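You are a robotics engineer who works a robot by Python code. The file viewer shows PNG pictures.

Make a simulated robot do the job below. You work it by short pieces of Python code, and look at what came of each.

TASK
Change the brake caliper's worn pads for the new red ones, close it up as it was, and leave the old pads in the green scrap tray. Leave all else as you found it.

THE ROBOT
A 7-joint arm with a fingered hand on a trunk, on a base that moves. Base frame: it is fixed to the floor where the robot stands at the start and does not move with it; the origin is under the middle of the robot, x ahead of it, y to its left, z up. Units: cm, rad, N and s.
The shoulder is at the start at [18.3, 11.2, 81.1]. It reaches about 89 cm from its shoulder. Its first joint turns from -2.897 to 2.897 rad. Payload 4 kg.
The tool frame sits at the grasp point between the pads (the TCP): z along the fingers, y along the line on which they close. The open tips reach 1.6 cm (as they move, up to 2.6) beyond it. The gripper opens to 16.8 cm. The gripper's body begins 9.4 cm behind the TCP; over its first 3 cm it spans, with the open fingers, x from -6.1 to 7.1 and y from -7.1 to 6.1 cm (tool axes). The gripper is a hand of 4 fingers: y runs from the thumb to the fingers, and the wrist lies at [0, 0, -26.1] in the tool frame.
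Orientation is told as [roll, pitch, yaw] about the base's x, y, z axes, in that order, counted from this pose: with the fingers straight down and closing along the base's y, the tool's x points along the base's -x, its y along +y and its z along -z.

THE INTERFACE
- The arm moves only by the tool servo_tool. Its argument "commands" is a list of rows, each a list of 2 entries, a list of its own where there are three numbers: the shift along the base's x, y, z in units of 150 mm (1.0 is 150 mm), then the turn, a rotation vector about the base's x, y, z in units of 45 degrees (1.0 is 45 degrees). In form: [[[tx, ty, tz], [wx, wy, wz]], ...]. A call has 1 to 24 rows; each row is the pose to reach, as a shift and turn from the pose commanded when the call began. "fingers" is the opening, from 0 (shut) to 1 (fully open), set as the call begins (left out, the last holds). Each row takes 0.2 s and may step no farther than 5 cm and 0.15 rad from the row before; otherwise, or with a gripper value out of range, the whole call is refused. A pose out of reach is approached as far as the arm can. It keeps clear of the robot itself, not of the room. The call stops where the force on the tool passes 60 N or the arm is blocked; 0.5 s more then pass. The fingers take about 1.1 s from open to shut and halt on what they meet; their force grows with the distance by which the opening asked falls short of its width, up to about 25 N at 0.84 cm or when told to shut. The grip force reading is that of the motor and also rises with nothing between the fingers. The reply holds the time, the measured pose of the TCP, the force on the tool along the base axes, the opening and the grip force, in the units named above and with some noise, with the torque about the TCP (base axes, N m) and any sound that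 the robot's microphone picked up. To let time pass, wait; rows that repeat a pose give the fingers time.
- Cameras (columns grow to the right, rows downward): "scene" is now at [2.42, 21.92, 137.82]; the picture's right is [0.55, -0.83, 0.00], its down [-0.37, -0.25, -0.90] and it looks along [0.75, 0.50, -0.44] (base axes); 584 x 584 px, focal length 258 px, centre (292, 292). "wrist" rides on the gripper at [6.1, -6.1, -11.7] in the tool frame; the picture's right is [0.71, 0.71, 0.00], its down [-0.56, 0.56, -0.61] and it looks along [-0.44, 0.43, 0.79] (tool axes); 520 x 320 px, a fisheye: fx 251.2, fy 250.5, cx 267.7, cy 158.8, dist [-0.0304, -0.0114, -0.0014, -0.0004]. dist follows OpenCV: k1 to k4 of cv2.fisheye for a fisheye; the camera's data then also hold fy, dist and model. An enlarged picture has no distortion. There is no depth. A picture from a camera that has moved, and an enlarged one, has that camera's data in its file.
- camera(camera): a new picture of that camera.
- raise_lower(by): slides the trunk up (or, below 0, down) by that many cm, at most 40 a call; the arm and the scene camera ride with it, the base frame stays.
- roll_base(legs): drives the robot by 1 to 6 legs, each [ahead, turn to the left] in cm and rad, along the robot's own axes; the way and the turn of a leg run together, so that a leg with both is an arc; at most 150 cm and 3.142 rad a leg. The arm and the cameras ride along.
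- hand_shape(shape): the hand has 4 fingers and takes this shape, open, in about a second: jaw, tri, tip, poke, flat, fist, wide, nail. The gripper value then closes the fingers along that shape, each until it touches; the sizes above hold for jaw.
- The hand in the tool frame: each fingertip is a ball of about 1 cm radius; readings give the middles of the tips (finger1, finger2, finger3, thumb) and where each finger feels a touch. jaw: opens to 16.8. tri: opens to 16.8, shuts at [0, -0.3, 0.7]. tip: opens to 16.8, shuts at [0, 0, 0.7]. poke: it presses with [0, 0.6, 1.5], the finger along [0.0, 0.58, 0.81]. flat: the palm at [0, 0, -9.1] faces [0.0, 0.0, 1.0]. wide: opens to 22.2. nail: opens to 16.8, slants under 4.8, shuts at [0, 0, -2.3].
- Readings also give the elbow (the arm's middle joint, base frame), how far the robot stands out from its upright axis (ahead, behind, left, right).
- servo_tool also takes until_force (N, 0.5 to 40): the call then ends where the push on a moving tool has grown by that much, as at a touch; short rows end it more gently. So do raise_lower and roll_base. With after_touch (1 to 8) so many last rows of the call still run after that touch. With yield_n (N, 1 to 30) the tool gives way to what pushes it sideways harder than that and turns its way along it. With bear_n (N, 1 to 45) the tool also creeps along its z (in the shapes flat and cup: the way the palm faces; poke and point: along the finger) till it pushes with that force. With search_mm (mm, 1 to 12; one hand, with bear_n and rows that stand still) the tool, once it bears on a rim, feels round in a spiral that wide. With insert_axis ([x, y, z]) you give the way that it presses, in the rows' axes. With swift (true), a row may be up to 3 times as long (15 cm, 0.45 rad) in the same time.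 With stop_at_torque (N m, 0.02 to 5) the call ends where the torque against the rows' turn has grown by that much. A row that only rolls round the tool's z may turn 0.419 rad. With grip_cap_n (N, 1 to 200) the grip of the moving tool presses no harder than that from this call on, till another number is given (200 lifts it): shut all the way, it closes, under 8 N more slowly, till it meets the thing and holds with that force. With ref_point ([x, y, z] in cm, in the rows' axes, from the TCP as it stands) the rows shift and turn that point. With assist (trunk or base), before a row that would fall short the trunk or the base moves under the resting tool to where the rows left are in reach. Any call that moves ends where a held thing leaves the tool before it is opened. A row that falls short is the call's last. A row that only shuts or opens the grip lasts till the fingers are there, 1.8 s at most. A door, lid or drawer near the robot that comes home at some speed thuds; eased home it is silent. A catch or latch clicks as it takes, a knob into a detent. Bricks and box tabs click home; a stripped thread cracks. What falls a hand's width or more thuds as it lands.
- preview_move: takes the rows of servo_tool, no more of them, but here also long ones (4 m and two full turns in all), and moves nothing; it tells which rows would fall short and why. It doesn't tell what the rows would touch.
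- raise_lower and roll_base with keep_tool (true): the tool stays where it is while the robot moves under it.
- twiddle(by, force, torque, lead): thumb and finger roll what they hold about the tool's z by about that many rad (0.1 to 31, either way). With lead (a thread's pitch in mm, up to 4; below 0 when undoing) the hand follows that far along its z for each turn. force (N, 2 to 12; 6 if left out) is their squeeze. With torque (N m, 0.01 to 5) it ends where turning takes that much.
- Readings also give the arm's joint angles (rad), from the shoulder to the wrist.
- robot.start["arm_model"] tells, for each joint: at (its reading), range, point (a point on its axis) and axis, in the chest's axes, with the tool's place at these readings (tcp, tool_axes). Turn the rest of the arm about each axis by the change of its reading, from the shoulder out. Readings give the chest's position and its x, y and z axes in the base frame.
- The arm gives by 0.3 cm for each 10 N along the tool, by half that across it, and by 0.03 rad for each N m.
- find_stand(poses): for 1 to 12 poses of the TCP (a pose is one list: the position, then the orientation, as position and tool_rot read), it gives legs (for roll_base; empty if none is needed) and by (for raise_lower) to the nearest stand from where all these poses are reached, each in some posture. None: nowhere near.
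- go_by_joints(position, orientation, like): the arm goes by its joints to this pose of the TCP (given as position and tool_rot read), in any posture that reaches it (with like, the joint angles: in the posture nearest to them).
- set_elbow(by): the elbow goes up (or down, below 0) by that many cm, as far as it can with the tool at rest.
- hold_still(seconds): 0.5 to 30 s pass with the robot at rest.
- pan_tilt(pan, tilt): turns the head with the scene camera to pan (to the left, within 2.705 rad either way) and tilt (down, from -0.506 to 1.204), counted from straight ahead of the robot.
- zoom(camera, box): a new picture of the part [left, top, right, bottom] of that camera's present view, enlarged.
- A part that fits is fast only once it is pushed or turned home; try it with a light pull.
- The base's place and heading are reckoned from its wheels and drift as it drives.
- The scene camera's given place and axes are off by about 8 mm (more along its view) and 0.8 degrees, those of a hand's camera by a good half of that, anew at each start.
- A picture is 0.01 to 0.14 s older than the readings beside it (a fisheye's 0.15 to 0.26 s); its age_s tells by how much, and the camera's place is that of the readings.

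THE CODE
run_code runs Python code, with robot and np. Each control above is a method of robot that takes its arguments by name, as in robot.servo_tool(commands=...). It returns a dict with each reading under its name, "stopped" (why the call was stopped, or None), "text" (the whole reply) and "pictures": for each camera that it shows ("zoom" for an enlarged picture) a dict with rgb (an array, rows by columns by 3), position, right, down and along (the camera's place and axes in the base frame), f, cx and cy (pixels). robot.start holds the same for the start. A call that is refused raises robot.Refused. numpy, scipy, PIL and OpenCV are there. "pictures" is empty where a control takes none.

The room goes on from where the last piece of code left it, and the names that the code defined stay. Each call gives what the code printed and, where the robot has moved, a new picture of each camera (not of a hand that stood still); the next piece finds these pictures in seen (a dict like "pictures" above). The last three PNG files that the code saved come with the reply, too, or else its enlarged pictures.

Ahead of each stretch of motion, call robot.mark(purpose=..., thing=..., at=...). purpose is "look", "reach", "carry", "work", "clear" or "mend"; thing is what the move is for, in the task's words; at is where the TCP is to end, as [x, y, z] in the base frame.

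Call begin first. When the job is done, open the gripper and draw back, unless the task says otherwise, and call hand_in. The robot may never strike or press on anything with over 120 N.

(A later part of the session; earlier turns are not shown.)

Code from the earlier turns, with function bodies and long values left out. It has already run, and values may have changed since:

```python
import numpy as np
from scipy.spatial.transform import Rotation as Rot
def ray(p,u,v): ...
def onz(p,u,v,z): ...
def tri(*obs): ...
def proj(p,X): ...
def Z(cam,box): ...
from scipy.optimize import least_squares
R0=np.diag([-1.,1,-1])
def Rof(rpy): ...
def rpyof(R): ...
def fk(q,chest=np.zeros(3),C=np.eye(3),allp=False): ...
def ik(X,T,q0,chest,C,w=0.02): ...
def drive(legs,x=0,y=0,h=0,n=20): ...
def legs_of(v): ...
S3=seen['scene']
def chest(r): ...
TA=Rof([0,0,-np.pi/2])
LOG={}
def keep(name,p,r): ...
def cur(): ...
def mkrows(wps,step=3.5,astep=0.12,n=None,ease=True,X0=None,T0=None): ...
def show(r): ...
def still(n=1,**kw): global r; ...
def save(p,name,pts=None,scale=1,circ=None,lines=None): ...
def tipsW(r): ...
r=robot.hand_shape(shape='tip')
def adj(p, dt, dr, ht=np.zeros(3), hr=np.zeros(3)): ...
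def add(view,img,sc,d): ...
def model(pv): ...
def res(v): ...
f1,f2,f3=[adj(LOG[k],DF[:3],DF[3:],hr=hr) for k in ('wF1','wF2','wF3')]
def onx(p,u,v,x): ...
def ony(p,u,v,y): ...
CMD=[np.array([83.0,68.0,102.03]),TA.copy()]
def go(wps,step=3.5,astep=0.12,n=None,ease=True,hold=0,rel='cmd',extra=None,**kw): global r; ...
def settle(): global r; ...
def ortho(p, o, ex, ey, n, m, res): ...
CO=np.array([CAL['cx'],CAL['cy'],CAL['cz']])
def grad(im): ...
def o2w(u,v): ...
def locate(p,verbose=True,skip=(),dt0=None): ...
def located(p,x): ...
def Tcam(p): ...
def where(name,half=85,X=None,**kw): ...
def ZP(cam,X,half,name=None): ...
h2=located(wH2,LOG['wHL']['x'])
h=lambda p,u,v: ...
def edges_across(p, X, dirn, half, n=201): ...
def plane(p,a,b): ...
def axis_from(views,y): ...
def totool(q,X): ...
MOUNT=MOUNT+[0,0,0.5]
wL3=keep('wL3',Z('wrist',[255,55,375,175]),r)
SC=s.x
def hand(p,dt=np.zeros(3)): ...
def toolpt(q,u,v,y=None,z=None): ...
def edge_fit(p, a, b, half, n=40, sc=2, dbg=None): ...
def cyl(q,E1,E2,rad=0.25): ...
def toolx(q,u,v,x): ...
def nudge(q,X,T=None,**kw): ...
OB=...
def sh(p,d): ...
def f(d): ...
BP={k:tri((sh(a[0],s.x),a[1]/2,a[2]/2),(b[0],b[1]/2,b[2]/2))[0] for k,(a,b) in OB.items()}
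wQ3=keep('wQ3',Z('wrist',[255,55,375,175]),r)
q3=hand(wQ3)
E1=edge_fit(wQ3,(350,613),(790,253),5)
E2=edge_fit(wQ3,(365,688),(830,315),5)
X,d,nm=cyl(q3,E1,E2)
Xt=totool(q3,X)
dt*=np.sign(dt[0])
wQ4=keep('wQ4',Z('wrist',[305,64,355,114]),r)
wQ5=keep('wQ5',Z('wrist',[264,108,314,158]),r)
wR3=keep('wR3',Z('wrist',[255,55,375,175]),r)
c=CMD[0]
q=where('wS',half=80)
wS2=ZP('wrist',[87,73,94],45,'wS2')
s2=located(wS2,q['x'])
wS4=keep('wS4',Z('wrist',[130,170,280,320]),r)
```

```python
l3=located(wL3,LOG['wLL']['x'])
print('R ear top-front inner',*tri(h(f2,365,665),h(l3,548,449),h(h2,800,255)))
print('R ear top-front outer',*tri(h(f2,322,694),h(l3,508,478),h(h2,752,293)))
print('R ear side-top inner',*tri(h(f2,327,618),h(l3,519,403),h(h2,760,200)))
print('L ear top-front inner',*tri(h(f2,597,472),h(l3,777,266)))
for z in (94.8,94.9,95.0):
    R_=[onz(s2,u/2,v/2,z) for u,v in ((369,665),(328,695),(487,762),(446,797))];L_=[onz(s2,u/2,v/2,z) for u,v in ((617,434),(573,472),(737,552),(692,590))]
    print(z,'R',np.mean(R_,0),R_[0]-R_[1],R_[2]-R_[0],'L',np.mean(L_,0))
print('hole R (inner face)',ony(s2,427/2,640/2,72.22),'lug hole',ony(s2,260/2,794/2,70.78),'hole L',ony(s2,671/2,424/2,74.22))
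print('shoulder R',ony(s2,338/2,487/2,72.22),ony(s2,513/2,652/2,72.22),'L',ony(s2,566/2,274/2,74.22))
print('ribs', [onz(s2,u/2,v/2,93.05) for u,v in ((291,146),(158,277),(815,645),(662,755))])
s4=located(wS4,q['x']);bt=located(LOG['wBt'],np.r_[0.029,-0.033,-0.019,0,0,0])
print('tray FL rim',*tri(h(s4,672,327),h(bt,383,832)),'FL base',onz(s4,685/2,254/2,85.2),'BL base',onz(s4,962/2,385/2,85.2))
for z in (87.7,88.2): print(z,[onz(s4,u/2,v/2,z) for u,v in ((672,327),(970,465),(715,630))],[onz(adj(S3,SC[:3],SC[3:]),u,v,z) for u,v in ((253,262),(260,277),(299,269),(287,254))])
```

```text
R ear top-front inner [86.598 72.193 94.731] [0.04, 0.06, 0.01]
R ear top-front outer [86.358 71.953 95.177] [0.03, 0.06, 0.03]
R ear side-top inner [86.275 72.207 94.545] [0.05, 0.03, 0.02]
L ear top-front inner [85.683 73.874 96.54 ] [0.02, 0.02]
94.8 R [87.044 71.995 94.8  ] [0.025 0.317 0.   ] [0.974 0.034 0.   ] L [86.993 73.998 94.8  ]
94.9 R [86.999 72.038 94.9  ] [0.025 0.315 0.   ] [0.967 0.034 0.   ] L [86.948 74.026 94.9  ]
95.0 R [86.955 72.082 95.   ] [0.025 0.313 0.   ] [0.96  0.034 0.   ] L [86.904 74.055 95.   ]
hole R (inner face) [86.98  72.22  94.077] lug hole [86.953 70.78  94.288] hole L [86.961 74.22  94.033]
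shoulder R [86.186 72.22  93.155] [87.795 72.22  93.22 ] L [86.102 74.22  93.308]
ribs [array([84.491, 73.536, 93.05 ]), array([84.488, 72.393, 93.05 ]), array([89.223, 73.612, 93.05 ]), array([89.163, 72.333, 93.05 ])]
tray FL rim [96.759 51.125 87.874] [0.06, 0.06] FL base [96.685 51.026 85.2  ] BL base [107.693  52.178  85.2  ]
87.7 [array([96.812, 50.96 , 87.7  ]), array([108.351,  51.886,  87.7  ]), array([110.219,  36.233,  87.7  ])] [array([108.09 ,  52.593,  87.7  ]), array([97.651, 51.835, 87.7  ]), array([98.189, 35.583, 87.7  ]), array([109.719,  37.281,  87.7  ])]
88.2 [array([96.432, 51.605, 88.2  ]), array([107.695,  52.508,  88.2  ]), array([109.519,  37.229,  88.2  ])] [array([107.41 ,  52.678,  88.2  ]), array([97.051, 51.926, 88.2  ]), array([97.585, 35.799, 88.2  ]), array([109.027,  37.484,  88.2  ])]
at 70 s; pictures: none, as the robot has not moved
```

```python
d=np.array([87.0,72.03,95.6])-q['Xm'];Tn=TA@q['Tm'].T@CMD[1];print(d)
go([(CMD[0]+d,Tn),(CMD[0]+d+[0,0,-0.9],Tn)],step=0.3,ease=False,until_force=2.0)
settle();q=where('wT',half=80)
wT2=ZP('wrist',[87,72.5,94],50,'wT2');save(wT2,'a.png',scale=2)
```

```text
[-0.13   0.051 -1.655]
clock: 72.6 | position: [86.68, 71.8, 94.89] | tool_rot: [-0.003, -0.001, -1.571] | contact_force: [-1.0, 0.3, 0.8] | wrist_torque: [-0.03, 0.07, 0.0] | grip_width: 3.15 | grasp_force: 0.0 | fingertips: [[12.39, 0.01, -1.29], [-0.09, 2.41, 0.57], [-12.36, 0.0, -1.33], [0.01, -2.4, 0.59]] | touch: [-, -, -, [0.08, -2.49, 1.79]] | joint angles: [0.037, -0.417, 1.007, 0.569, 0.958, 1.571, -0.466] | joints allow a turn about the tool's z of: [3.665, -4.189] | trunk travel left (down, up): [-55.0, 4.0] | chest position: [17.57, 52.06, 106.54] | stopped in row 9: the force on the tool changed by as much as was asked;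 the commanded pose now lies on the row's line, as far along as the tool got | STOPPED: stopped in row 9: the force on the tool changed by as much as was asked; the commanded pose now lies on the row's line, as far along as the tool got
clock: 73.1 | position: [86.69, 71.81, 94.89] | tool_rot: [-0.001, -0.001, -1.571] | contact_force: [-0.8, 0.5, 1.0] | mean force: [0.02, -0.18, 0.58] | wrist_torque: [0.04, -0.02, 0.0] | grip_width: 3.27 | grasp_force: 3.3 | fingertips: [[12.39, 0.01, -1.29], [-0.09, 2.41, 0.57], [-12.36, 0.0, -1.33], [0.08, -2.54, 0.61]] | touch: [-, -, -, [0.26, -2.55, 1.83]] | joint angles: [0.038, -0.419, 1.007, 0.569, 0.958, 1.569, -0.466] | trunk travel left (down, up): [-55.0, 4.0] | chest position: [17.57, 52.06, 106.54] | STOPPED: None
locate: n 12 inl 9 med 0.62 dt [ 0.158  0.008 -0.071] dr [ 0.149 -0.253 -1.679]
TCP(model) [86.821 71.947 95.247] read [86.69, 71.81, 94.89] cmd [86.68 71.8  94.89] rpy [-0.003 -0.002 -1.571]
at 73 s; pictures: scene, wrist, a.png
```

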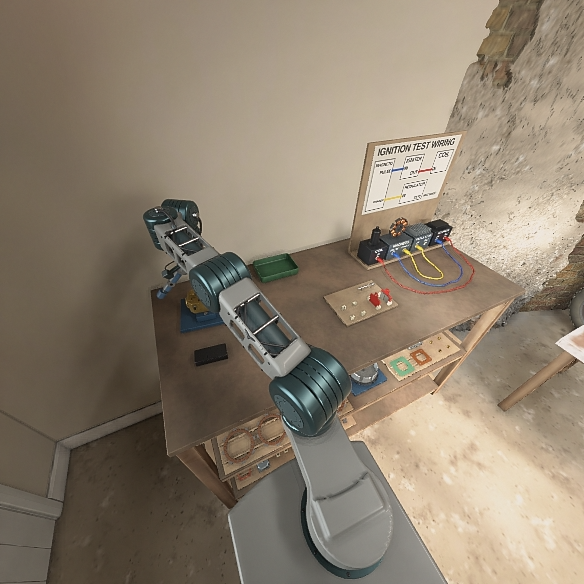

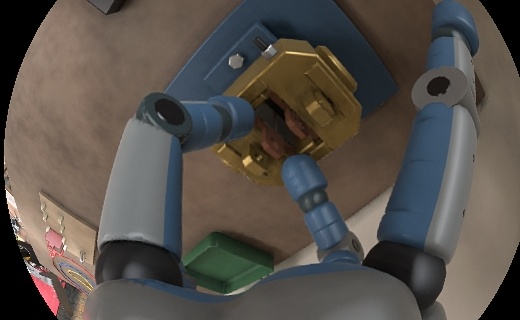

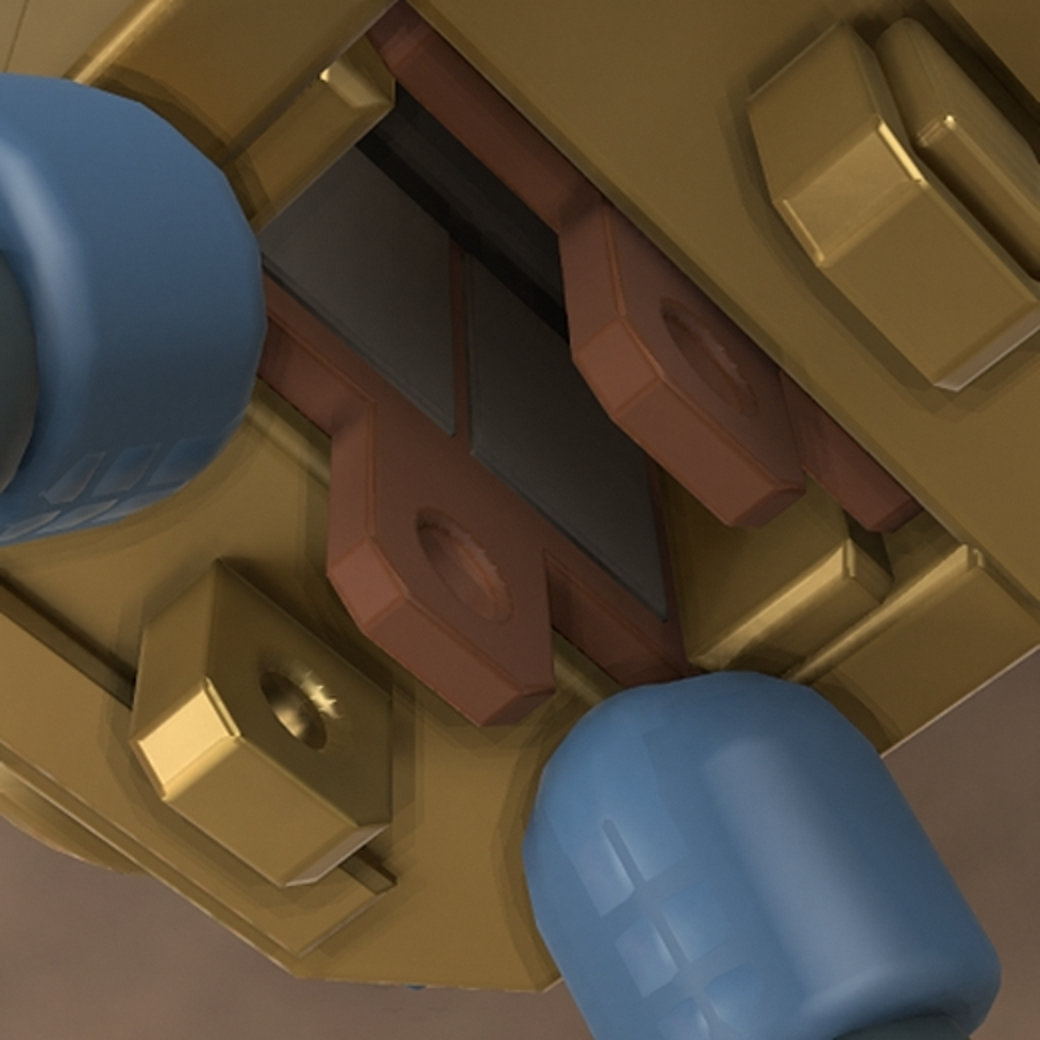

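```python
MOUNT=MOUNT+[0,0,-0.15]
go([(CMD[0]+[0.15,0.08,0.0],None)],n=1,ease=False,hold=1,fingers=0.0,grip_cap_n=12)
settle();q=where('wU',half=80)
wU2=keep('wU2',Z('wrist',[225,85,335,195]),r);save(wU2,'a.png',scale=2)
```

```text
clock: 74.0 | position: [86.84, 71.77, 94.89] | tool_rot: [-0.003, -0.001, -1.571] | contact_force: [0.2, -0.5, 0.4] | wrist_torque: [0.0, -0.03, -0.02] | grip_width: 2.9 | grasp_force: 12.1 | fingertips: [[12.23, -0.04, -1.1], [-0.01, 1.78, 0.36], [-12.2, 0.01, -0.95], [-0.01, -2.03, 0.41]] | joint angles: [0.03, -0.405, 1.007, 0.567, 0.944, 1.569, -0.456] | joints allow a turn about the tool's z of: [3.491, -4.189] | trunk travel left (down, up): [-55.0, 4.0] | chest position: [17.58, 52.06, 106.54] | stopped in row 2: the held thing left the tool; the commanded pose is now the measured one | STOPPED: stopped in row 2: the held thing left the tool; the commanded pose is now the measured one
clock: 74.5 | position: [86.87, 71.78, 94.91] | tool_rot: [-0.001, -0.001, -1.571] | contact_force: [2.0, 0.6, 1.7] | mean force: [1.24, 0.47, 1.09] | wrist_torque: [-0.02, 0.0, 0.01] | grip_width: 2.46 | grasp_force: 11.5 | fingertips: [[10.97, 0.03, -0.35], [0.01, 1.34, 0.3], [-11.14, 0.06, -0.18], [0.05, -1.54, 0.35]] | touch: [-, [0.05, 0.74, 0.41], -, [0.1, -0.89, 0.39]] | joint angles: [0.028, -0.403, 1.007, 0.567, 0.942, 1.569, -0.456] | trunk travel left (down, up): [-55.0, 4.0] | chest position: [17.59, 52.06, 106.54] | STOPPED: None
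locate: n 9 inl 7 med 1.03 dt [ 0.067 -0.014 -0.029] dr [ 0.023 -0.047 -0.715]
TCP(model) [86.991 71.962 95.131] read [86.87, 71.78, 94.91] cmd [86.84 71.77 94.89] rpy [-0.003 -0.001 -1.57 ]
at 74 s; pictures: scene, wrist, a.png
```

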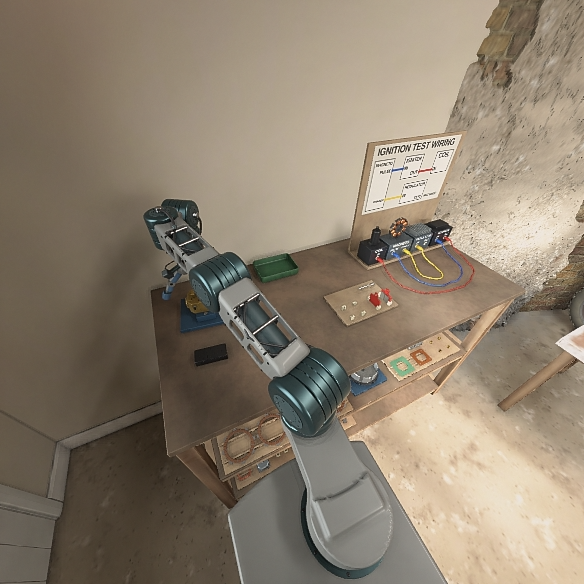

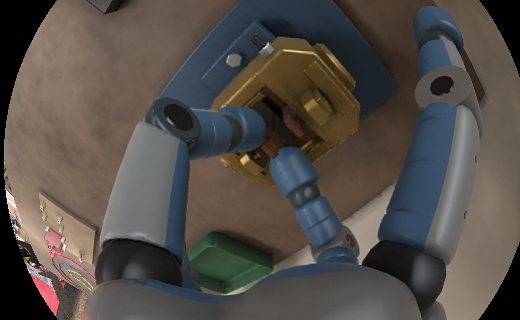

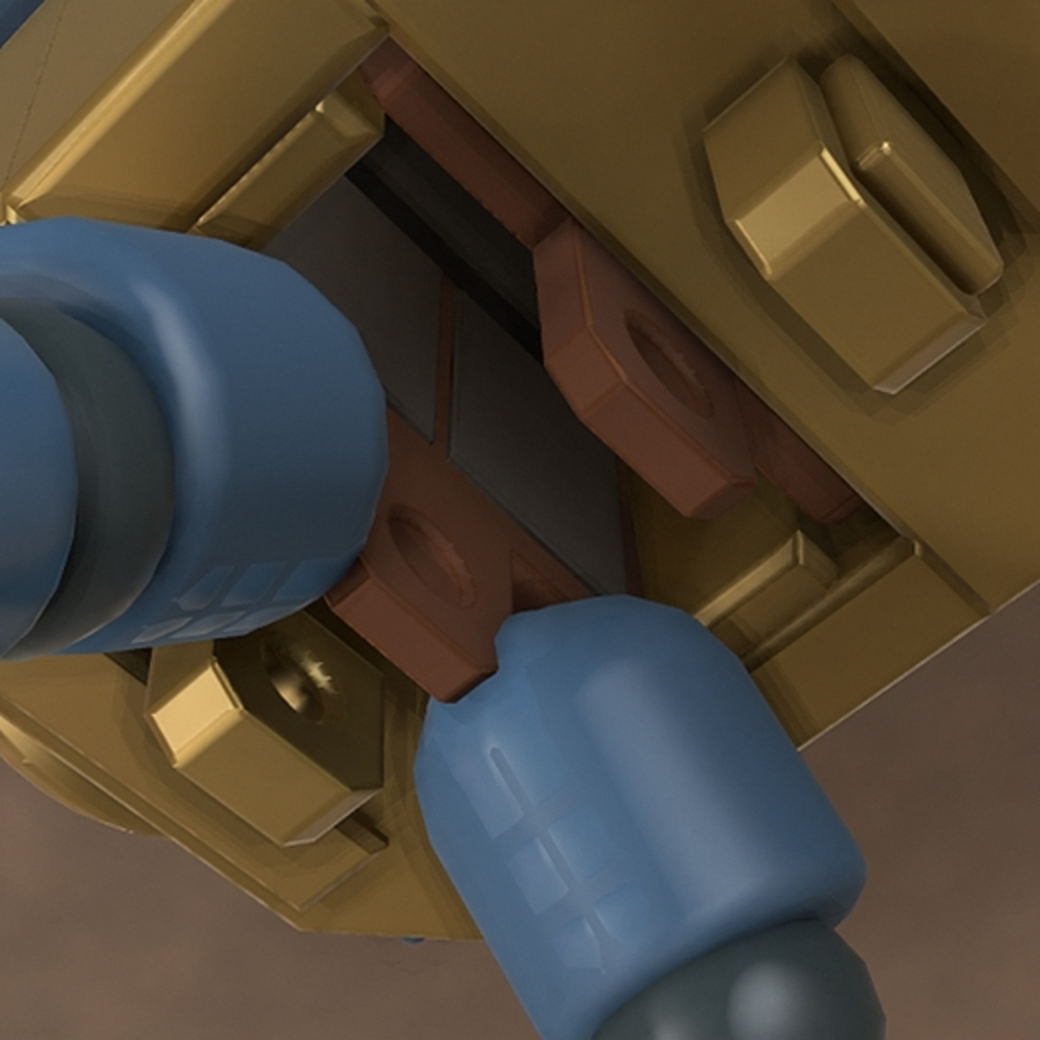

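```python
PADREF=dict(q=q,img=wU2,read=np.array(r['position']))
robot.mark(purpose='carry',thing="worn pad (right)",at=[100.5,46,90.6])
go([(CMD[0]+[0,0,4.5],None)],step=0.6,ease=False,until_force=8)
wV=keep('wV',Z('wrist',[205,35,365,195]),r);save(wV,'a.png',scale=2)
Tt=Rof([0,-0.36,0])@R0.T@TA
for p_ in ([100.5,46,91],[100.5,46,96]):
    print(ik(np.array(p_),Tt,np.array(r['joint angles']),*chest(r)))
print(Tt)
```

```text
clock: 76.8 | position: [86.84, 71.89, 99.33] | tool_rot: [-0.003, -0.003, -1.569] | contact_force: [-1.1, 1.2, -0.8] | wrist_torque: [-0.01, 0.0, 0.0] | grip_width: 2.43 | grasp_force: 11.7 | fingertips: [[9.71, -0.05, 0.52], [0.01, 1.34, 0.3], [-9.69, 0.05, 0.57], [0.05, -1.54, 0.35]] | touch: [-, [-0.07, 0.74, 0.45], -, [0.02, -0.91, 0.53]] | joint angles: [-0.155, -0.103, 0.81, 0.768, 0.44, 1.567, -0.068] | joints allow a turn about the tool's z of: [3.142, -3.665] | trunk travel left (down, up): [-55.0, 4.0] | chest position: [17.59, 52.07, 106.54] | STOPPED: None
(array([ 0.153,  0.088,  0.916,  0.927, -0.077,  0.939, -0.059]), np.float64(3.349699082800558e-05))
(array([ 0.183,  0.051,  0.891,  0.798, -0.093,  1.093, -0.031]), np.float64(2.8448918011566083e-05))
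[[-0.     0.936  0.352]
 [ 1.     0.     0.   ]
 [-0.     0.352 -0.936]]
at 77 s; pictures: scene, wrist, a.png
```

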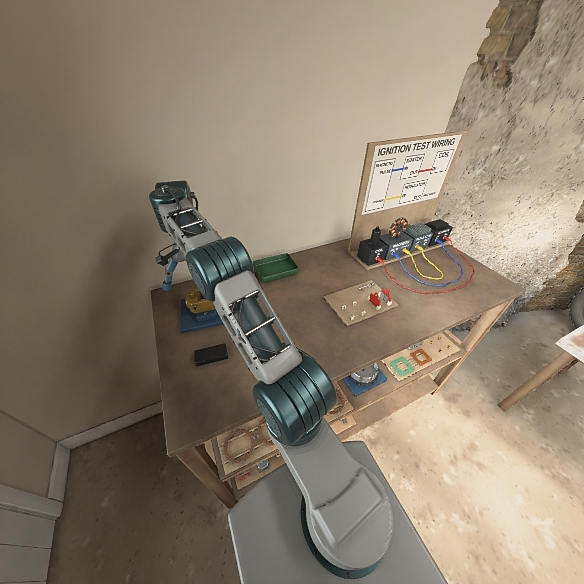

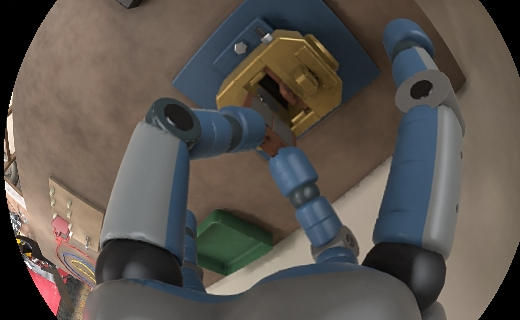

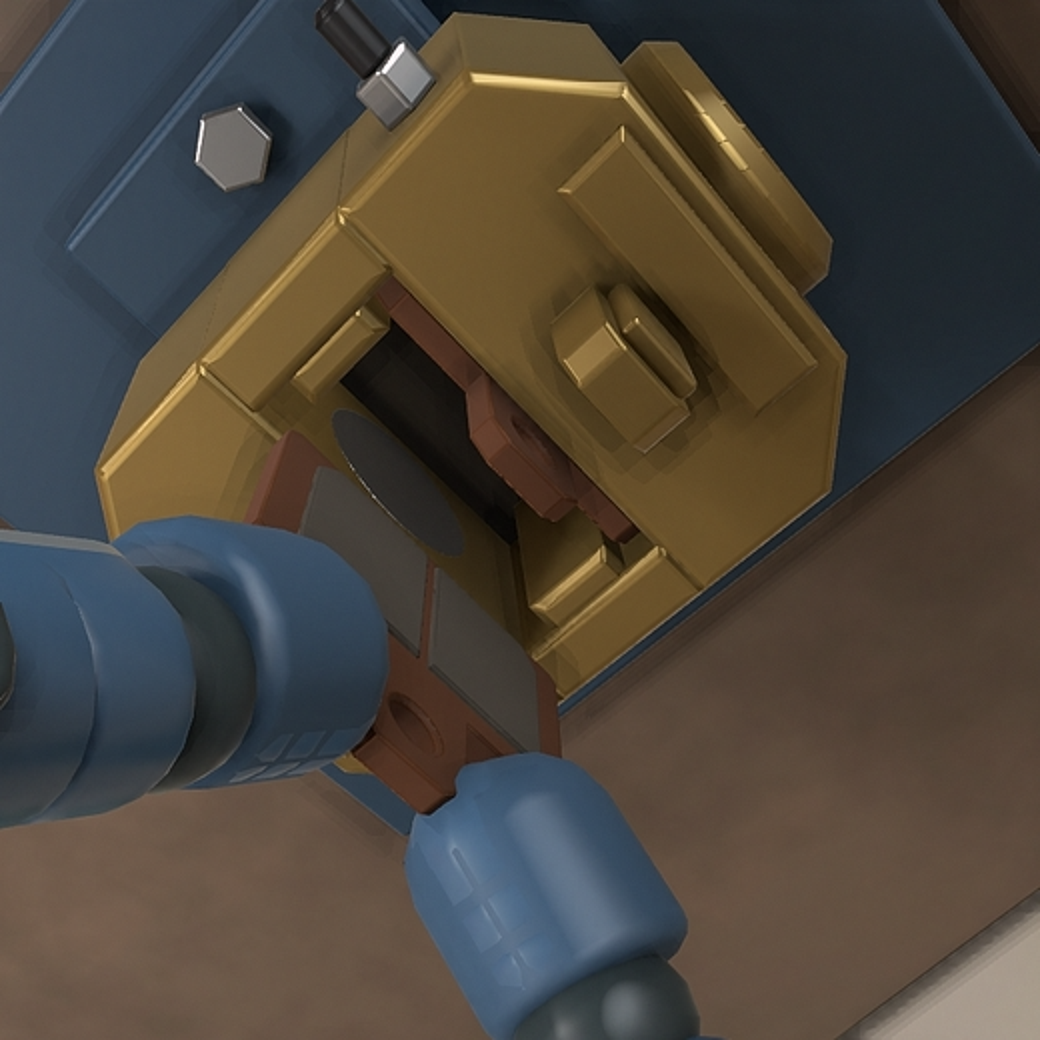

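```python
def Rx(a): return Rot.from_rotvec([a,0,0]).as_matrix()
def Ry(a): return Rot.from_rotvec([0,a,0]).as_matrix()
def Rz(a): return Rot.from_rotvec([0,0,a]).as_matrix()
Tt=Rz(0.1)@Rx(-0.3)@Ry(-0.33)@TA
corners=np.array([[0,-2.55,5.35],[0,2.55,5.35]])
off=corners@Tt.T;print(off)
Xt=np.array([102.6,44.6,0])-off.mean(0);Xt[2]=85.45-off[:,2].min()-0.25;print(Xt,'f1',Xt+Tt@[9.7,0,0.6],'f3',Xt+Tt@[-9.7,0,0.6])
print(ik(Xt,Tt,np.array(r['joint angles']),*chest(r)))
c=CMD[0]
wps=[(c+[0,0,2.4],None),([91,62,101.5],Rot.from_rotvec(0.35*Rot.from_matrix(Tt@TA.T).as_rotvec()).as_matrix()@TA),(Xt+[-1.5,1.5,6.5],Tt),(Xt+[0,0,1.5],Tt)]
rows=mkrows(wps,3.5,0.12,None,True,*CMD);print(len(rows),robot.preview_move(commands=rows)['text'])
```

```text
[[-0.502 -1.799 -5.625]
 [ 4.25  -0.831 -4.046]]
[100.726  45.915  90.825] f1 [100.011  54.988  87.416] f3 [101.861  36.547  93.149]
(array([ 0.068,  0.007,  0.955,  0.898,  0.42 ,  0.883, -0.493]), np.float64(2.3765993352890074e-05))
13 would fall short: row 8, 9, 10, 11, 12, 13 (row 8: joint 4 at its end (1 is at the shoulder); short by 3.2 cm and 0.07 rad; another posture of the arm reaches the last pose; with assist the robot looks for a place from which the rows are in reach)
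fingertips at the last pose, as now bent (base frame): [[99.9, 55.0, 89.0], [102.1, 46.1, 92.5], [101.8, 36.6, 94.8], [99.3, 45.5, 91.5]]
at 77 s; pictures: scene, wrist
```

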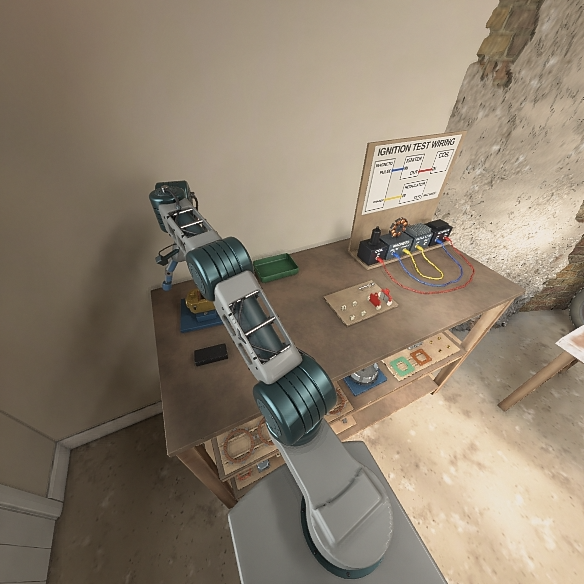

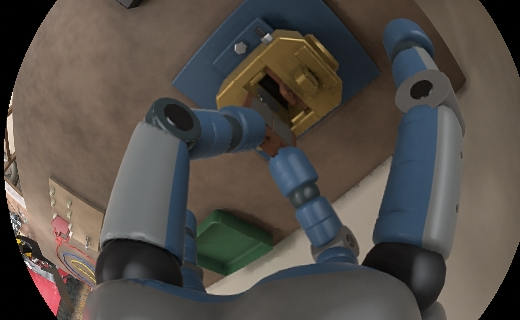

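```python
def part(T,f,T0=TA): return Rot.from_rotvec(f*Rot.from_matrix(T@T0.T).as_rotvec()).as_matrix()@T0
for ly,mid,fr in ((0.33,[87,60,101.5],0.6),(0.42,[88,60,101.5],0.6),(0.5,[89,60,101.5],0.55)):
    Tt=Rz(0.1)@Rx(-0.3)@Ry(-ly)@TA
    off=corners@Tt.T
    Xt=np.array([102.4,44.6,0])-off.mean(0);Xt[2]=85.45-off[:,2].min()-0.25
    wps=[(c+[0,0,2.4],None),(mid,part(Tt,fr)),(Xt+[-2,1.5,6.0],Tt),(Xt+[0,0,1.5],Tt)]
    rows=mkrows(wps,3.2,0.11,None,True,*CMD);print(ly,Xt,len(rows),robot.preview_move(commands=rows)['text'])
```

```text
0.33 [100.526  45.915  90.825] 15 would fall short: row 10, 11, 12, 13, 14, 15 (row 10: joint 4, 5 at its end (1 is at the shoulder); short by 3.4 cm and 0.035 rad; another posture of the arm reaches the last pose; with assist the robot looks for a place from which the rows are in reach)
fingertips at the last pose, as now bent (base frame): [[99.7, 55.0, 89.0], [101.9, 46.1, 92.5], [101.6, 36.6, 94.8], [99.1, 45.5, 91.5]]
0.42 [100.085  45.819  90.86 ] 15 would fall short: row 9, 10, 11, 12, 13, 14, 15 (row 9: joint 4, 5 at its end (1 is at the shoulder); short by 1.8 cm and 0.035 rad; another posture of the arm reaches the last pose; with assist the robot looks for a place from which the rows are in reach)
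fingertips at the last pose, as now bent (base frame): [[99.3, 55.0, 89.1], [101.4, 46.1, 92.7], [101.2, 36.5, 94.9], [98.8, 45.4, 91.4]]
0.5 [99.709 45.724 90.853] 14 would fall short: row 8, 9, 10, 11, 12, 13, 14 (row 8: joint 4, 5 at its end (1 is at the shoulder); short by 3.2 cm and 0.087 rad; another posture of the arm reaches the last pose; with assist the robot looks for a place from which the rows are in reach)
fingertips at the last pose, as now bent (base frame): [[99.0, 54.9, 89.1], [101.0, 46.0, 92.8], [100.8, 36.4, 94.9], [98.5, 45.3, 91.3]]
at 77 s; pictures: scene, wrist
```

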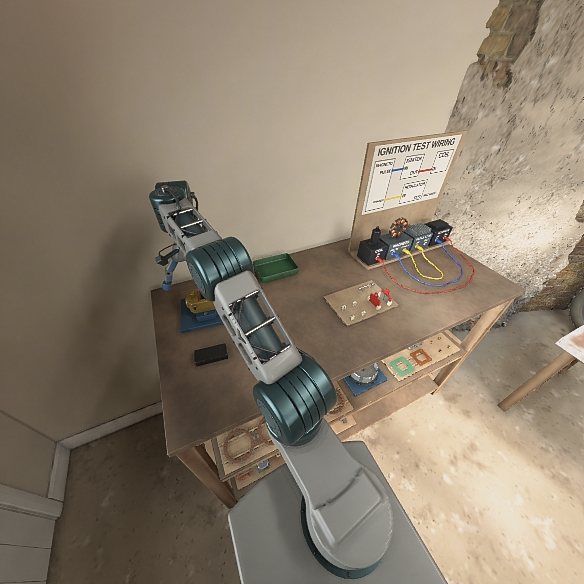

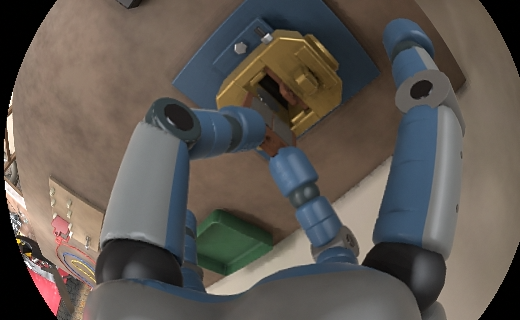

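```python
for lx,ly,mid,fr in ((0.28,0.36,[89,60,101.5],0.5),(0.28,0.45,[88,59,101.5],0.6),(0.15,0.42,[88,59,101.5],0.6)):
    Tt=Rz(0.1)@Rx(lx)@Ry(-ly)@TA
    off=corners@Tt.T
    Xt=np.array([102.6,43.4,0])-off.mean(0);Xt[2]=85.45-off[:,2].min()-0.25
    wps=[(c+[0,0,2.4],None),(mid,part(Tt,fr)),(Xt+[-2,2,6.0],Tt),(Xt+[0,0,1.5],Tt)]
    rows=mkrows(wps,3.2,0.11,None,True,*CMD);print(lx,ly,Xt,len(rows),robot.preview_move(commands=rows)['text'],ik(Xt,Tt,np.array(r['joint angles']),*chest(r)))
```

```text
0.28 0.36 [100.863  41.835  90.875] 16 would fall short: row 10, 11, 12, 13, 14, 15, 16 (row 10: joint 4 at its end (1 is at the shoulder); short by 1.4 cm and 0.017 rad; no clear posture reaches the last pose from here; it does with the base 10.0 cm ahead and 0.0 to the left; it does with the tool turned by [0.017, -0.244, -0.07] rad about the base axes; with assist the robot looks for a place from which the rows are in reach)
fingertips at the last pose, as now bent (base frame): [[100.0, 51.3, 94.6], [102.2, 42.0, 92.6], [101.9, 32.7, 89.3], [99.4, 42.0, 91.5]] (array([ 0.435,  0.019,  1.18 ,  0.504, -0.819,  1.03 ,  0.416]), np.float64(1.8445791553199558))
0.28 0.45 [100.417  41.843  90.896] 16 every row is in reach
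fingertips at the last pose, as now bent (base frame): [[99.6, 51.3, 94.7], [101.8, 41.9, 92.8], [101.5, 32.7, 89.4], [99.1, 42.0, 91.4]] (array([ 0.424,  0.047,  1.116,  0.641, -0.763,  0.925,  0.326]), np.float64(0.0001996363789137082))
0.15 0.42 [100.502  42.456  91.058] 16 every row is in reach
fingertips at the last pose, as now bent (base frame): [[99.7, 52.1, 93.6], [101.8, 42.6, 92.9], [101.6, 33.0, 90.7], [99.1, 42.5, 91.6]] (array([ 0.308,  0.098,  0.985,  0.837, -0.483,  0.917,  0.082]), np.float64(3.412195689703199e-05))
at 77 s; pictures: scene, wrist
```

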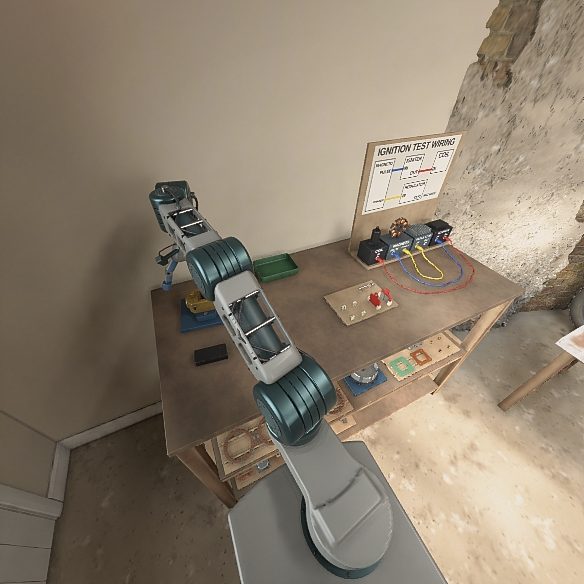

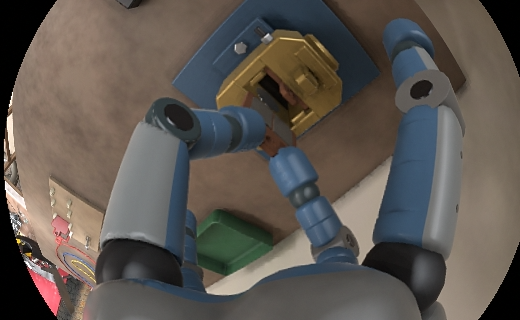

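```python
Tt=Rz(0.1)@Rx(0.22)@Ry(-0.44)@TA
off=corners@Tt.T
Xt=np.array([102.7,43.2,0])-off.mean(0);Xt[2]=85.45-off[:,2].min()-0.25
wps=[(c+[0,0,2.4],None),([88,59,101.5],part(Tt,0.6)),(Xt+[-2,2,6.0],Tt),(Xt+[0,0,1.3],Tt)]
pv=robot.preview_move(commands=mkrows(wps,3.2,0.11,None,True,*CMD))['text'];print(pv);assert pv.startswith('every')
robot.mark(purpose='carry',thing="worn pad (right)",at=Xt.tolist())
go(wps,3.2,0.11)
go([(CMD[0]+[0,0,-2.4],None)],step=0.3,ease=False,until_force=2.0)
wW=keep('wW',Z('wrist',[150,20,410,280]),r);save(wW,'a.png',scale=2)
```

```text
every row is in reach
fingertips at the last pose, as now bent (base frame): [[99.7, 51.5, 94.0], [101.9, 42.0, 92.6], [101.6, 32.6, 89.8], [99.2, 42.1, 91.3]]
clock: 80.5 | position: [100.32, 41.95, 92.23] | tool_rot: [0.442, 0.221, -1.471] | contact_force: [0.1, 0.2, -0.8] | wrist_torque: [-0.05, 0.01, 0.01] | grip_width: 2.42 | grasp_force: 12.1 | fingertips: [[9.71, -0.05, 0.52], [0.01, 1.34, 0.3], [-9.69, 0.05, 0.57], [0.05, -1.54, 0.35]] | touch: [-, [0.05, 0.72, 0.38], -, [-0.02, -0.99, 0.5]] | joint angles: [0.375, 0.072, 1.023, 0.745, -0.653, 0.937, 0.232] | joints allow a turn about the tool's z of: [2.793, -3.491] | trunk travel left (down, up): [-55.0, 4.0] | chest position: [17.61, 51.86, 106.46] | STOPPED: None
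clock: 82.3 | position: [100.54, 41.9, 91.25] | tool_rot: [0.442, 0.221, -1.471] | contact_force: [0.3, 0.0, 0.7] | wrist_torque: [-0.02, 0.0, 0.02] | grip_width: 2.33 | grasp_force: 12.4 | fingertips: [[9.71, -0.05, 0.52], [-0.01, 1.39, 0.33], [-9.69, 0.05, 0.57], [0.05, -1.54, 0.35]] | touch: [-, [0.02, 0.67, 0.4], -, [0.0, -0.91, 0.45]] | joint angles: [0.368, 0.077, 1.023, 0.782, -0.621, 0.906, 0.194] | joints allow a turn about the tool's z of: [2.793, -3.491] | trunk travel left (down, up): [-54.9, 4.1] | chest position: [17.59, 51.87, 106.45] | stopped in row 6: the force on the tool changed by as much as was asked; the commanded pose now lies on the row's line, as far along as the tool got | STOPPED: stopped in row 6: the force on the tool changed by as much as was asked; the commanded pose now lies on the row's line, as far along as the tool got
at 82 s; pictures: scene, wrist, a.png
```

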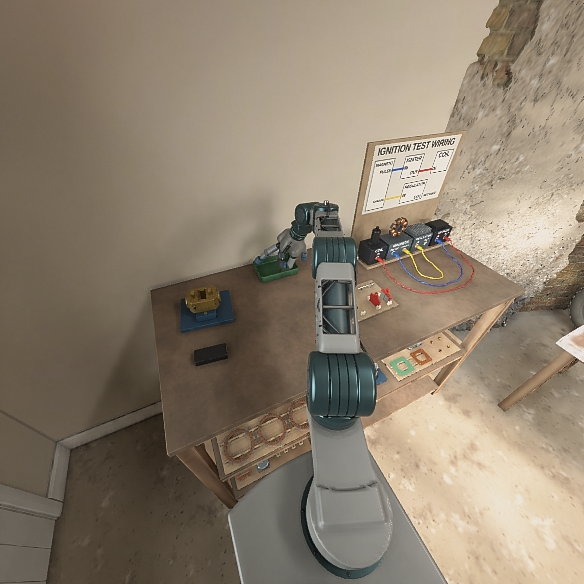

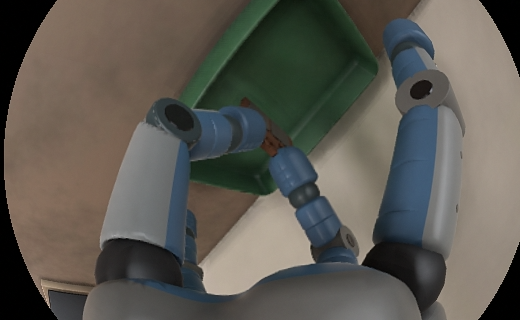

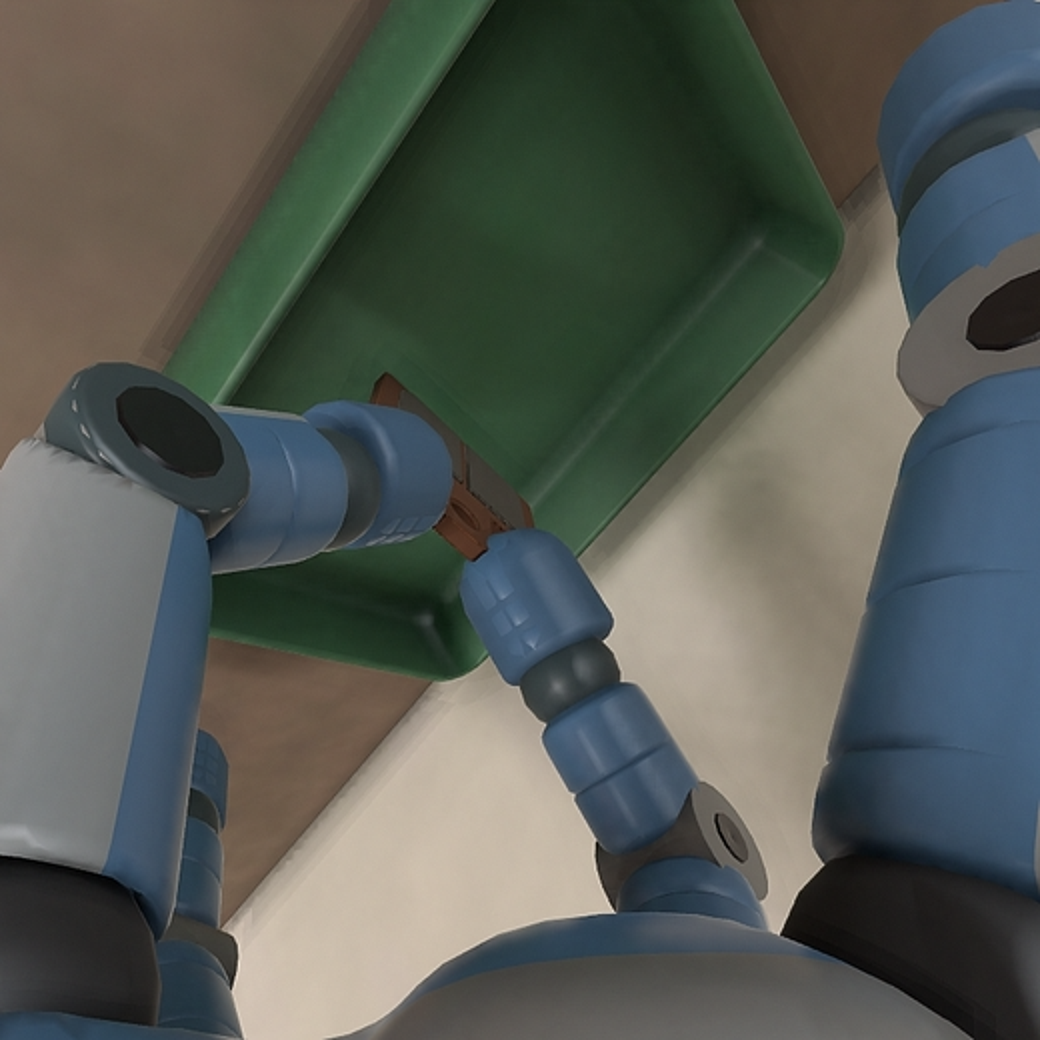

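```python
v=hand(wV);w=hand(wW)
print('corner in tool: V',toolpt(v,288,432,y=-2.6),'W',toolpt(w,385,374,y=-2.6))
robot.mark(purpose='clear',thing="worn pad (right)",at=[97,42,97])
still(1,fingers=0.26)
wX=keep('wX',Z('wrist',[150,20,410,280]),r);save(wX,'a.png',scale=1)
# new pads (board frame from the earlier bundle)
print([BP[k] for k in ('eR1','eR2','eR3','eR4','eL2','eL3')])
TN=Rof([0,0,-np.pi/2+0.16])
c=CMD[0]
wps=[(c+[-2.2,-0.5,4.5],None),([86,30,99],part(TN,0.7,CMD[1])),([75,14,97],TN),([72.8,11.85,93.6],TN)]
rows=mkrows(wps,4.0,0.12,None,True,*CMD);print(len(rows),robot.preview_move(commands=rows)['text'])
```

```text
corner in tool: V [ 0.666 -2.6    3.893] W [ 0.351 -2.6    3.381]
clock: 83.6 | position: [100.55, 41.9, 91.23] | tool_rot: [0.442, 0.221, -1.471] | contact_force: [0.6, -1.0, -0.9] | mean force: [-0.06, -0.22, 0.36] | wrist_torque: [-0.01, -0.04, 0.03] | grip_width: 4.42 | grasp_force: 0.0 | fingertips: [[12.27, 0.05, -1.11], [-0.03, 3.08, 0.63], [-12.38, -0.01, -1.06], [0.02, -3.05, 0.69]] | joint angles: [0.368, 0.077, 1.023, 0.782, -0.621, 0.906, 0.194] | joints allow a turn about the tool's z of: [2.793, -3.491] | trunk travel left (down, up): [-54.9, 4.1] | chest position: [17.6, 51.87, 106.46] | STOPPED: None
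[array([72.445, 11.795, 90.982]), array([73.465, 12.025, 91.094]), array([73.506, 11.832, 91.364]), array([72.493, 11.563, 91.138]), array([72.752, 16.797, 91.344]), array([72.853, 16.52 , 91.719])]
15 every row is in reach
fingertips at the last pose, as now bent (base frame): [[70.8, 24.0, 94.6], [75.8, 12.4, 93.0], [74.7, -0.2, 94.7], [69.7, 11.4, 92.9]]
at 84 s; pictures: scene, wrist, a.png
```

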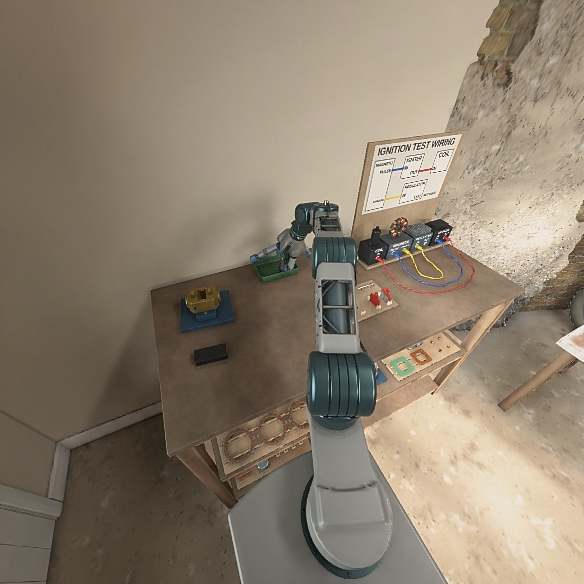

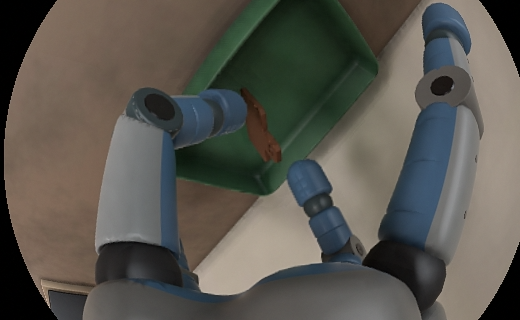

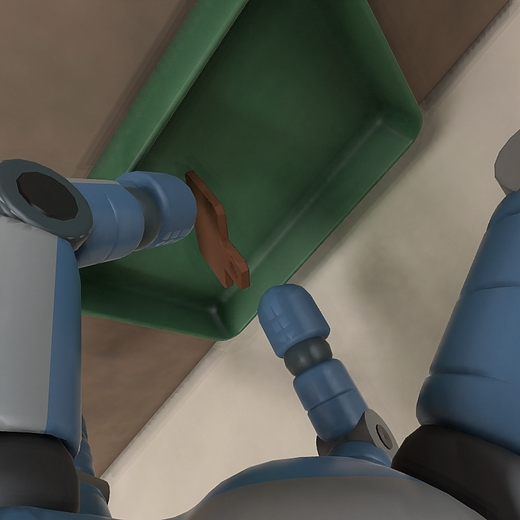

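```python
robot.mark(purpose='reach',thing="new red pad (right)",at=[72.9,11.9,90.9])
go(wps,4.0,0.12,fingers=0.2)
settle()
wY=keep('wY',Z('wrist',[205,55,335,185]),r);y_=hand(wY);print(y_['Xm'],rpyof(y_['Tm']))
save(wY,'a.png',scale=2,pts=[BP[k] for k in BP if k[:2] in('eR','sR','st')])
sY=ZP('scene',[101,45,87],30,'sY');save(sY,'b.png')
```

```text
clock: 87.1 | position: [72.62, 11.82, 93.85] | tool_rot: [0.002, -0.002, -1.41] | contact_force: [0.1, -0.4, -0.3] | wrist_torque: [0.01, -0.03, 0.01] | grip_width: 3.46 | grasp_force: 0.0 | fingertips: [[12.39, -0.05, -1.35], [0.0, 2.64, 0.58], [-12.46, -0.02, -1.25], [-0.04, -2.6, 0.59]] | joint angles: [0.438, 0.496, 0.723, 1.108, -0.009, 1.309, -0.974] | joints allow a turn about the tool's z of: [5.061, -2.094] | trunk travel left (down, up): [-54.9, 4.1] | chest position: [17.6, 51.87, 106.46] | STOPPED: None
clock: 87.6 | position: [72.72, 11.76, 93.85] | tool_rot: [0.002, -0.002, -1.41] | contact_force: [-0.7, -0.4, -0.2] | mean force: [0.14, 0.01, -0.2] | wrist_torque: [0.03, 0.01, -0.02] | grip_width: 3.46 | grasp_force: 0.1 | fingertips: [[12.39, -0.05, -1.35], [0.0, 2.64, 0.58], [-12.46, -0.02, -1.25], [-0.04, -2.6, 0.59]] | joint angles: [0.436, 0.496, 0.721, 1.112, -0.003, 1.307, -0.976] | trunk travel left (down, up): [-54.9, 4.1] | chest position: [17.6, 51.86, 106.46] | STOPPED: None
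[72.678 11.966 93.879] [ 0.002  0.001 -1.409]
at 88 s; pictures: scene, wrist, a.png, b.png
```

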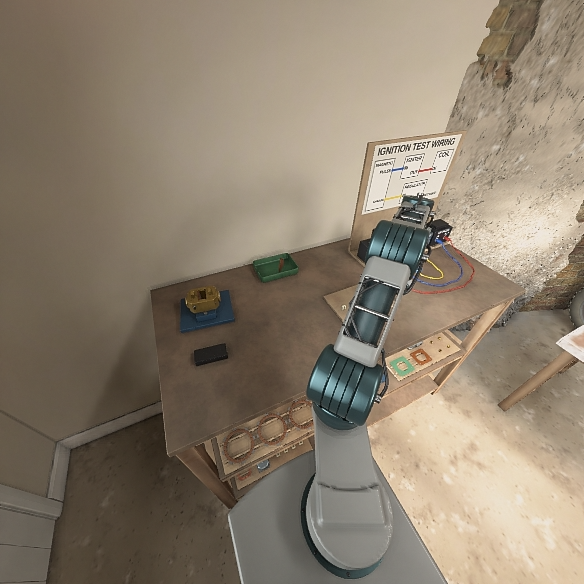

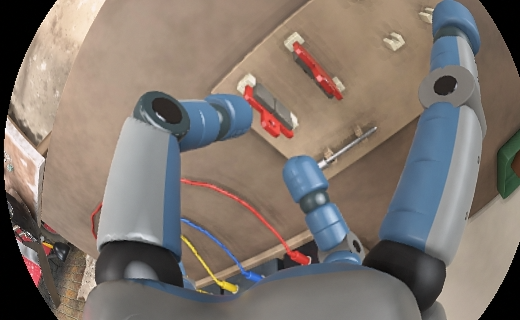

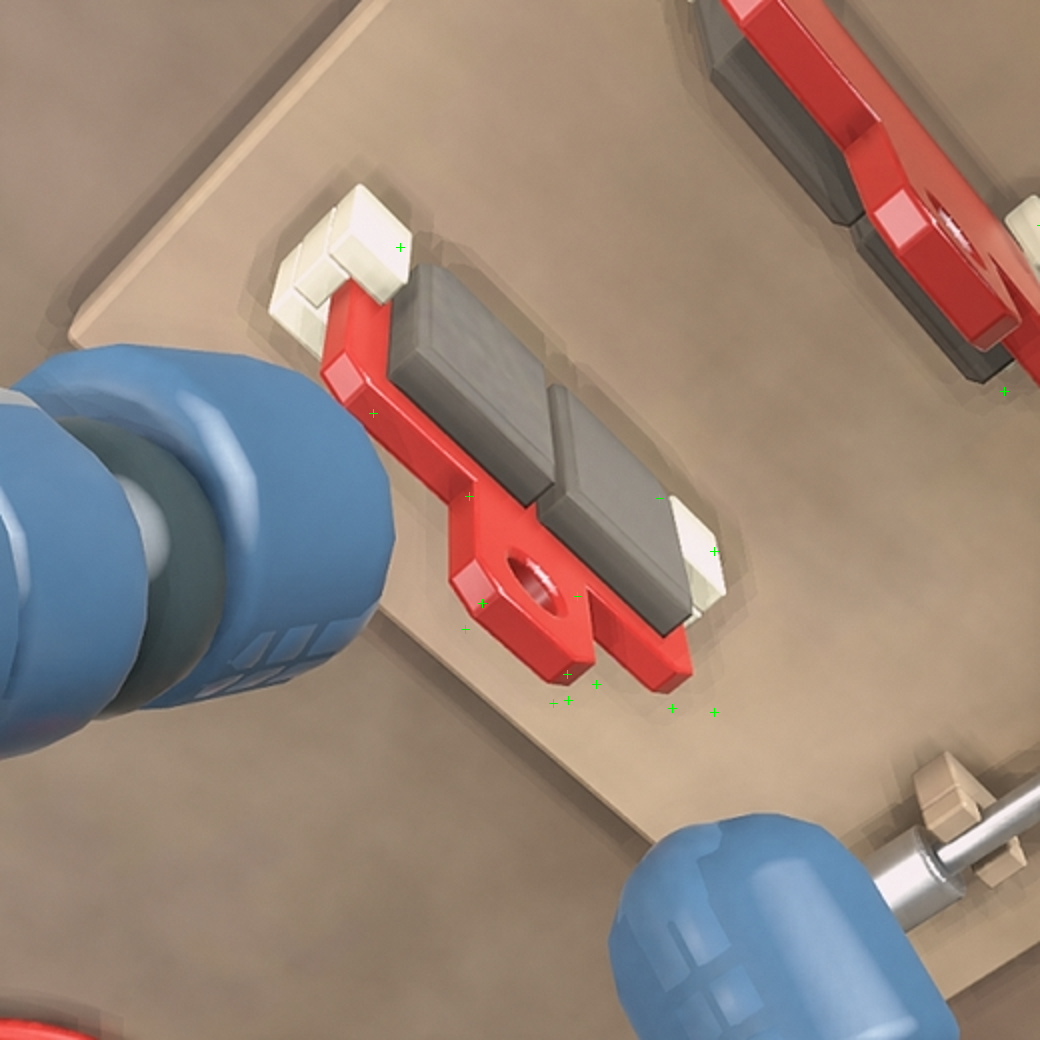

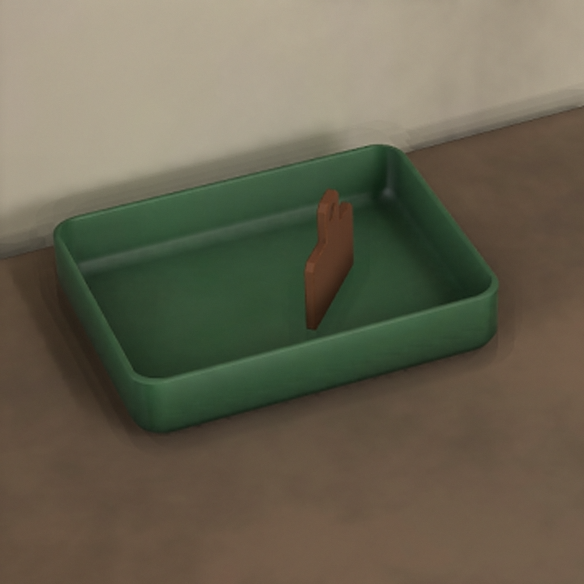

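```python
wY2=keep('wY2',Z('wrist',[275,15,365,105]),r);y2_=hand(wY2);save(wY2,'a.png',scale=2)
OY=dict(eR1=(487,585),eR4=(469,607),eR2=(574,657),eR3=(553,679),eR5=(568,685),eR6=(594,662),sR1=(365,376),sR3=(668,693),sR4=(589,589),sR5=(477,482),holeR=(537,585),bFR=(73,338),stRf=(412,237),stRb=(674,496),stRb2=(716,536),fR_a=(955,787),fR_base=(947,753),fR_b=(980,810),fR_c=(943,842),eL5=(984,350),eL6=(1018,324))
def solveB(extra,ret=False):
    # extra: list of (picture, dict of picks); the last one is the reference frame
    def f(v,ret=False):
        out=[];pts={};D=np.r_[v,np.zeros(3)].reshape(-1,3)
        keys=set(OB)
        for p,dd in extra: keys|=set(dd)
        for k in sorted(keys):
            ob=[]
            if k in OB:
                a,b=OB[k];ob+=[(sh(a[0],D[0]),a[1]/2,a[2]/2),(sh(b[0],D[1]),b[1]/2,b[2]/2)]
            for i,(p,dd) in enumerate(extra):
                if k in dd: ob.append((sh(p,D[2+i]),dd[k][0]/2,dd[k][1]/2))
            if len(ob)<2: continue
            X,_=tri(*ob);pts[k]=X
            for p,u,v_ in ob: out+=list(proj(p,X)[0]-[u,v_])
        if ret: return pts
        return np.r_[out,((D-D.mean(0))/0.1).ravel()]
    s=least_squares(f,np.zeros(3*(1+len(extra))),loss='soft_l1');print(s.x.reshape(-1,3),np.abs(s.fun).mean());return f(s.x,True)
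B2=solveB([(y_,OY)])
for k in OY: print(k,B2[k],totool(y_,B2[k]))
ear=np.mean([B2[k] for k in ('eR1','eR2','eR3','eR4')],0);print('ear top centre',ear,totool(y_,ear))
```

```text
[[-0.022  0.141 -0.102]
 [-0.11   0.132 -0.166]] 0.47147911230998557
eR1 [72.336 11.925 90.823] [ 0.012 -0.349  3.056]
eR4 [72.378 11.681 90.938] [-0.235 -0.346  2.94 ]
eR2 [73.357 12.178 90.976] [0.097 0.7   2.904]
eR3 [73.392 11.91  91.077] [-0.173  0.691  2.803]
eR5 [73.698 11.913 90.736] [-0.218  0.994  3.144]
eR6 [73.646 12.228 90.725] [0.101 0.993 3.155]
sR1 [70.659 11.675 89.087] [ 0.034 -2.048  4.788]
sR3 [75.405 12.115 88.94 ] [-0.295  2.708  4.944]
sR4 [73.656 12.235 89.336] [0.105 1.002 4.544]
sR5 [72.1   11.964 89.206] [ 0.088 -0.578  4.672]
holeR [72.849 12.145 90.303] [0.147 0.192 3.576]
bFR [69.422  8.268 85.651] [-3.133 -3.821  8.219]
stRf [70.692 12.076 85.868] [ 0.422 -1.955  8.008]
stRb [74.94  12.733 85.888] [0.388 2.343 7.995]
stRb2 [75.679 12.851 85.9  ] [0.385 3.092 7.985]
fR_a [80.263 13.564 86.494] [0.352 7.732 7.398]
fR_base [80.072 13.689 85.975] [0.506 7.561 7.917]
fR_b [80.494 13.72  86.839] [0.47  7.985 7.054]
fR_c [80.512 13.183 87.022] [-0.063  7.916  6.87 ]
eL5 [72.985 16.62  90.736] [4.542 1.046 3.148]
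eL6 [72.917 16.962 90.787] [4.89  1.034 3.097]
ear top centre [72.866 11.923 90.954] [-0.075  0.174  2.926]
at 88 s; pictures: a.png
```

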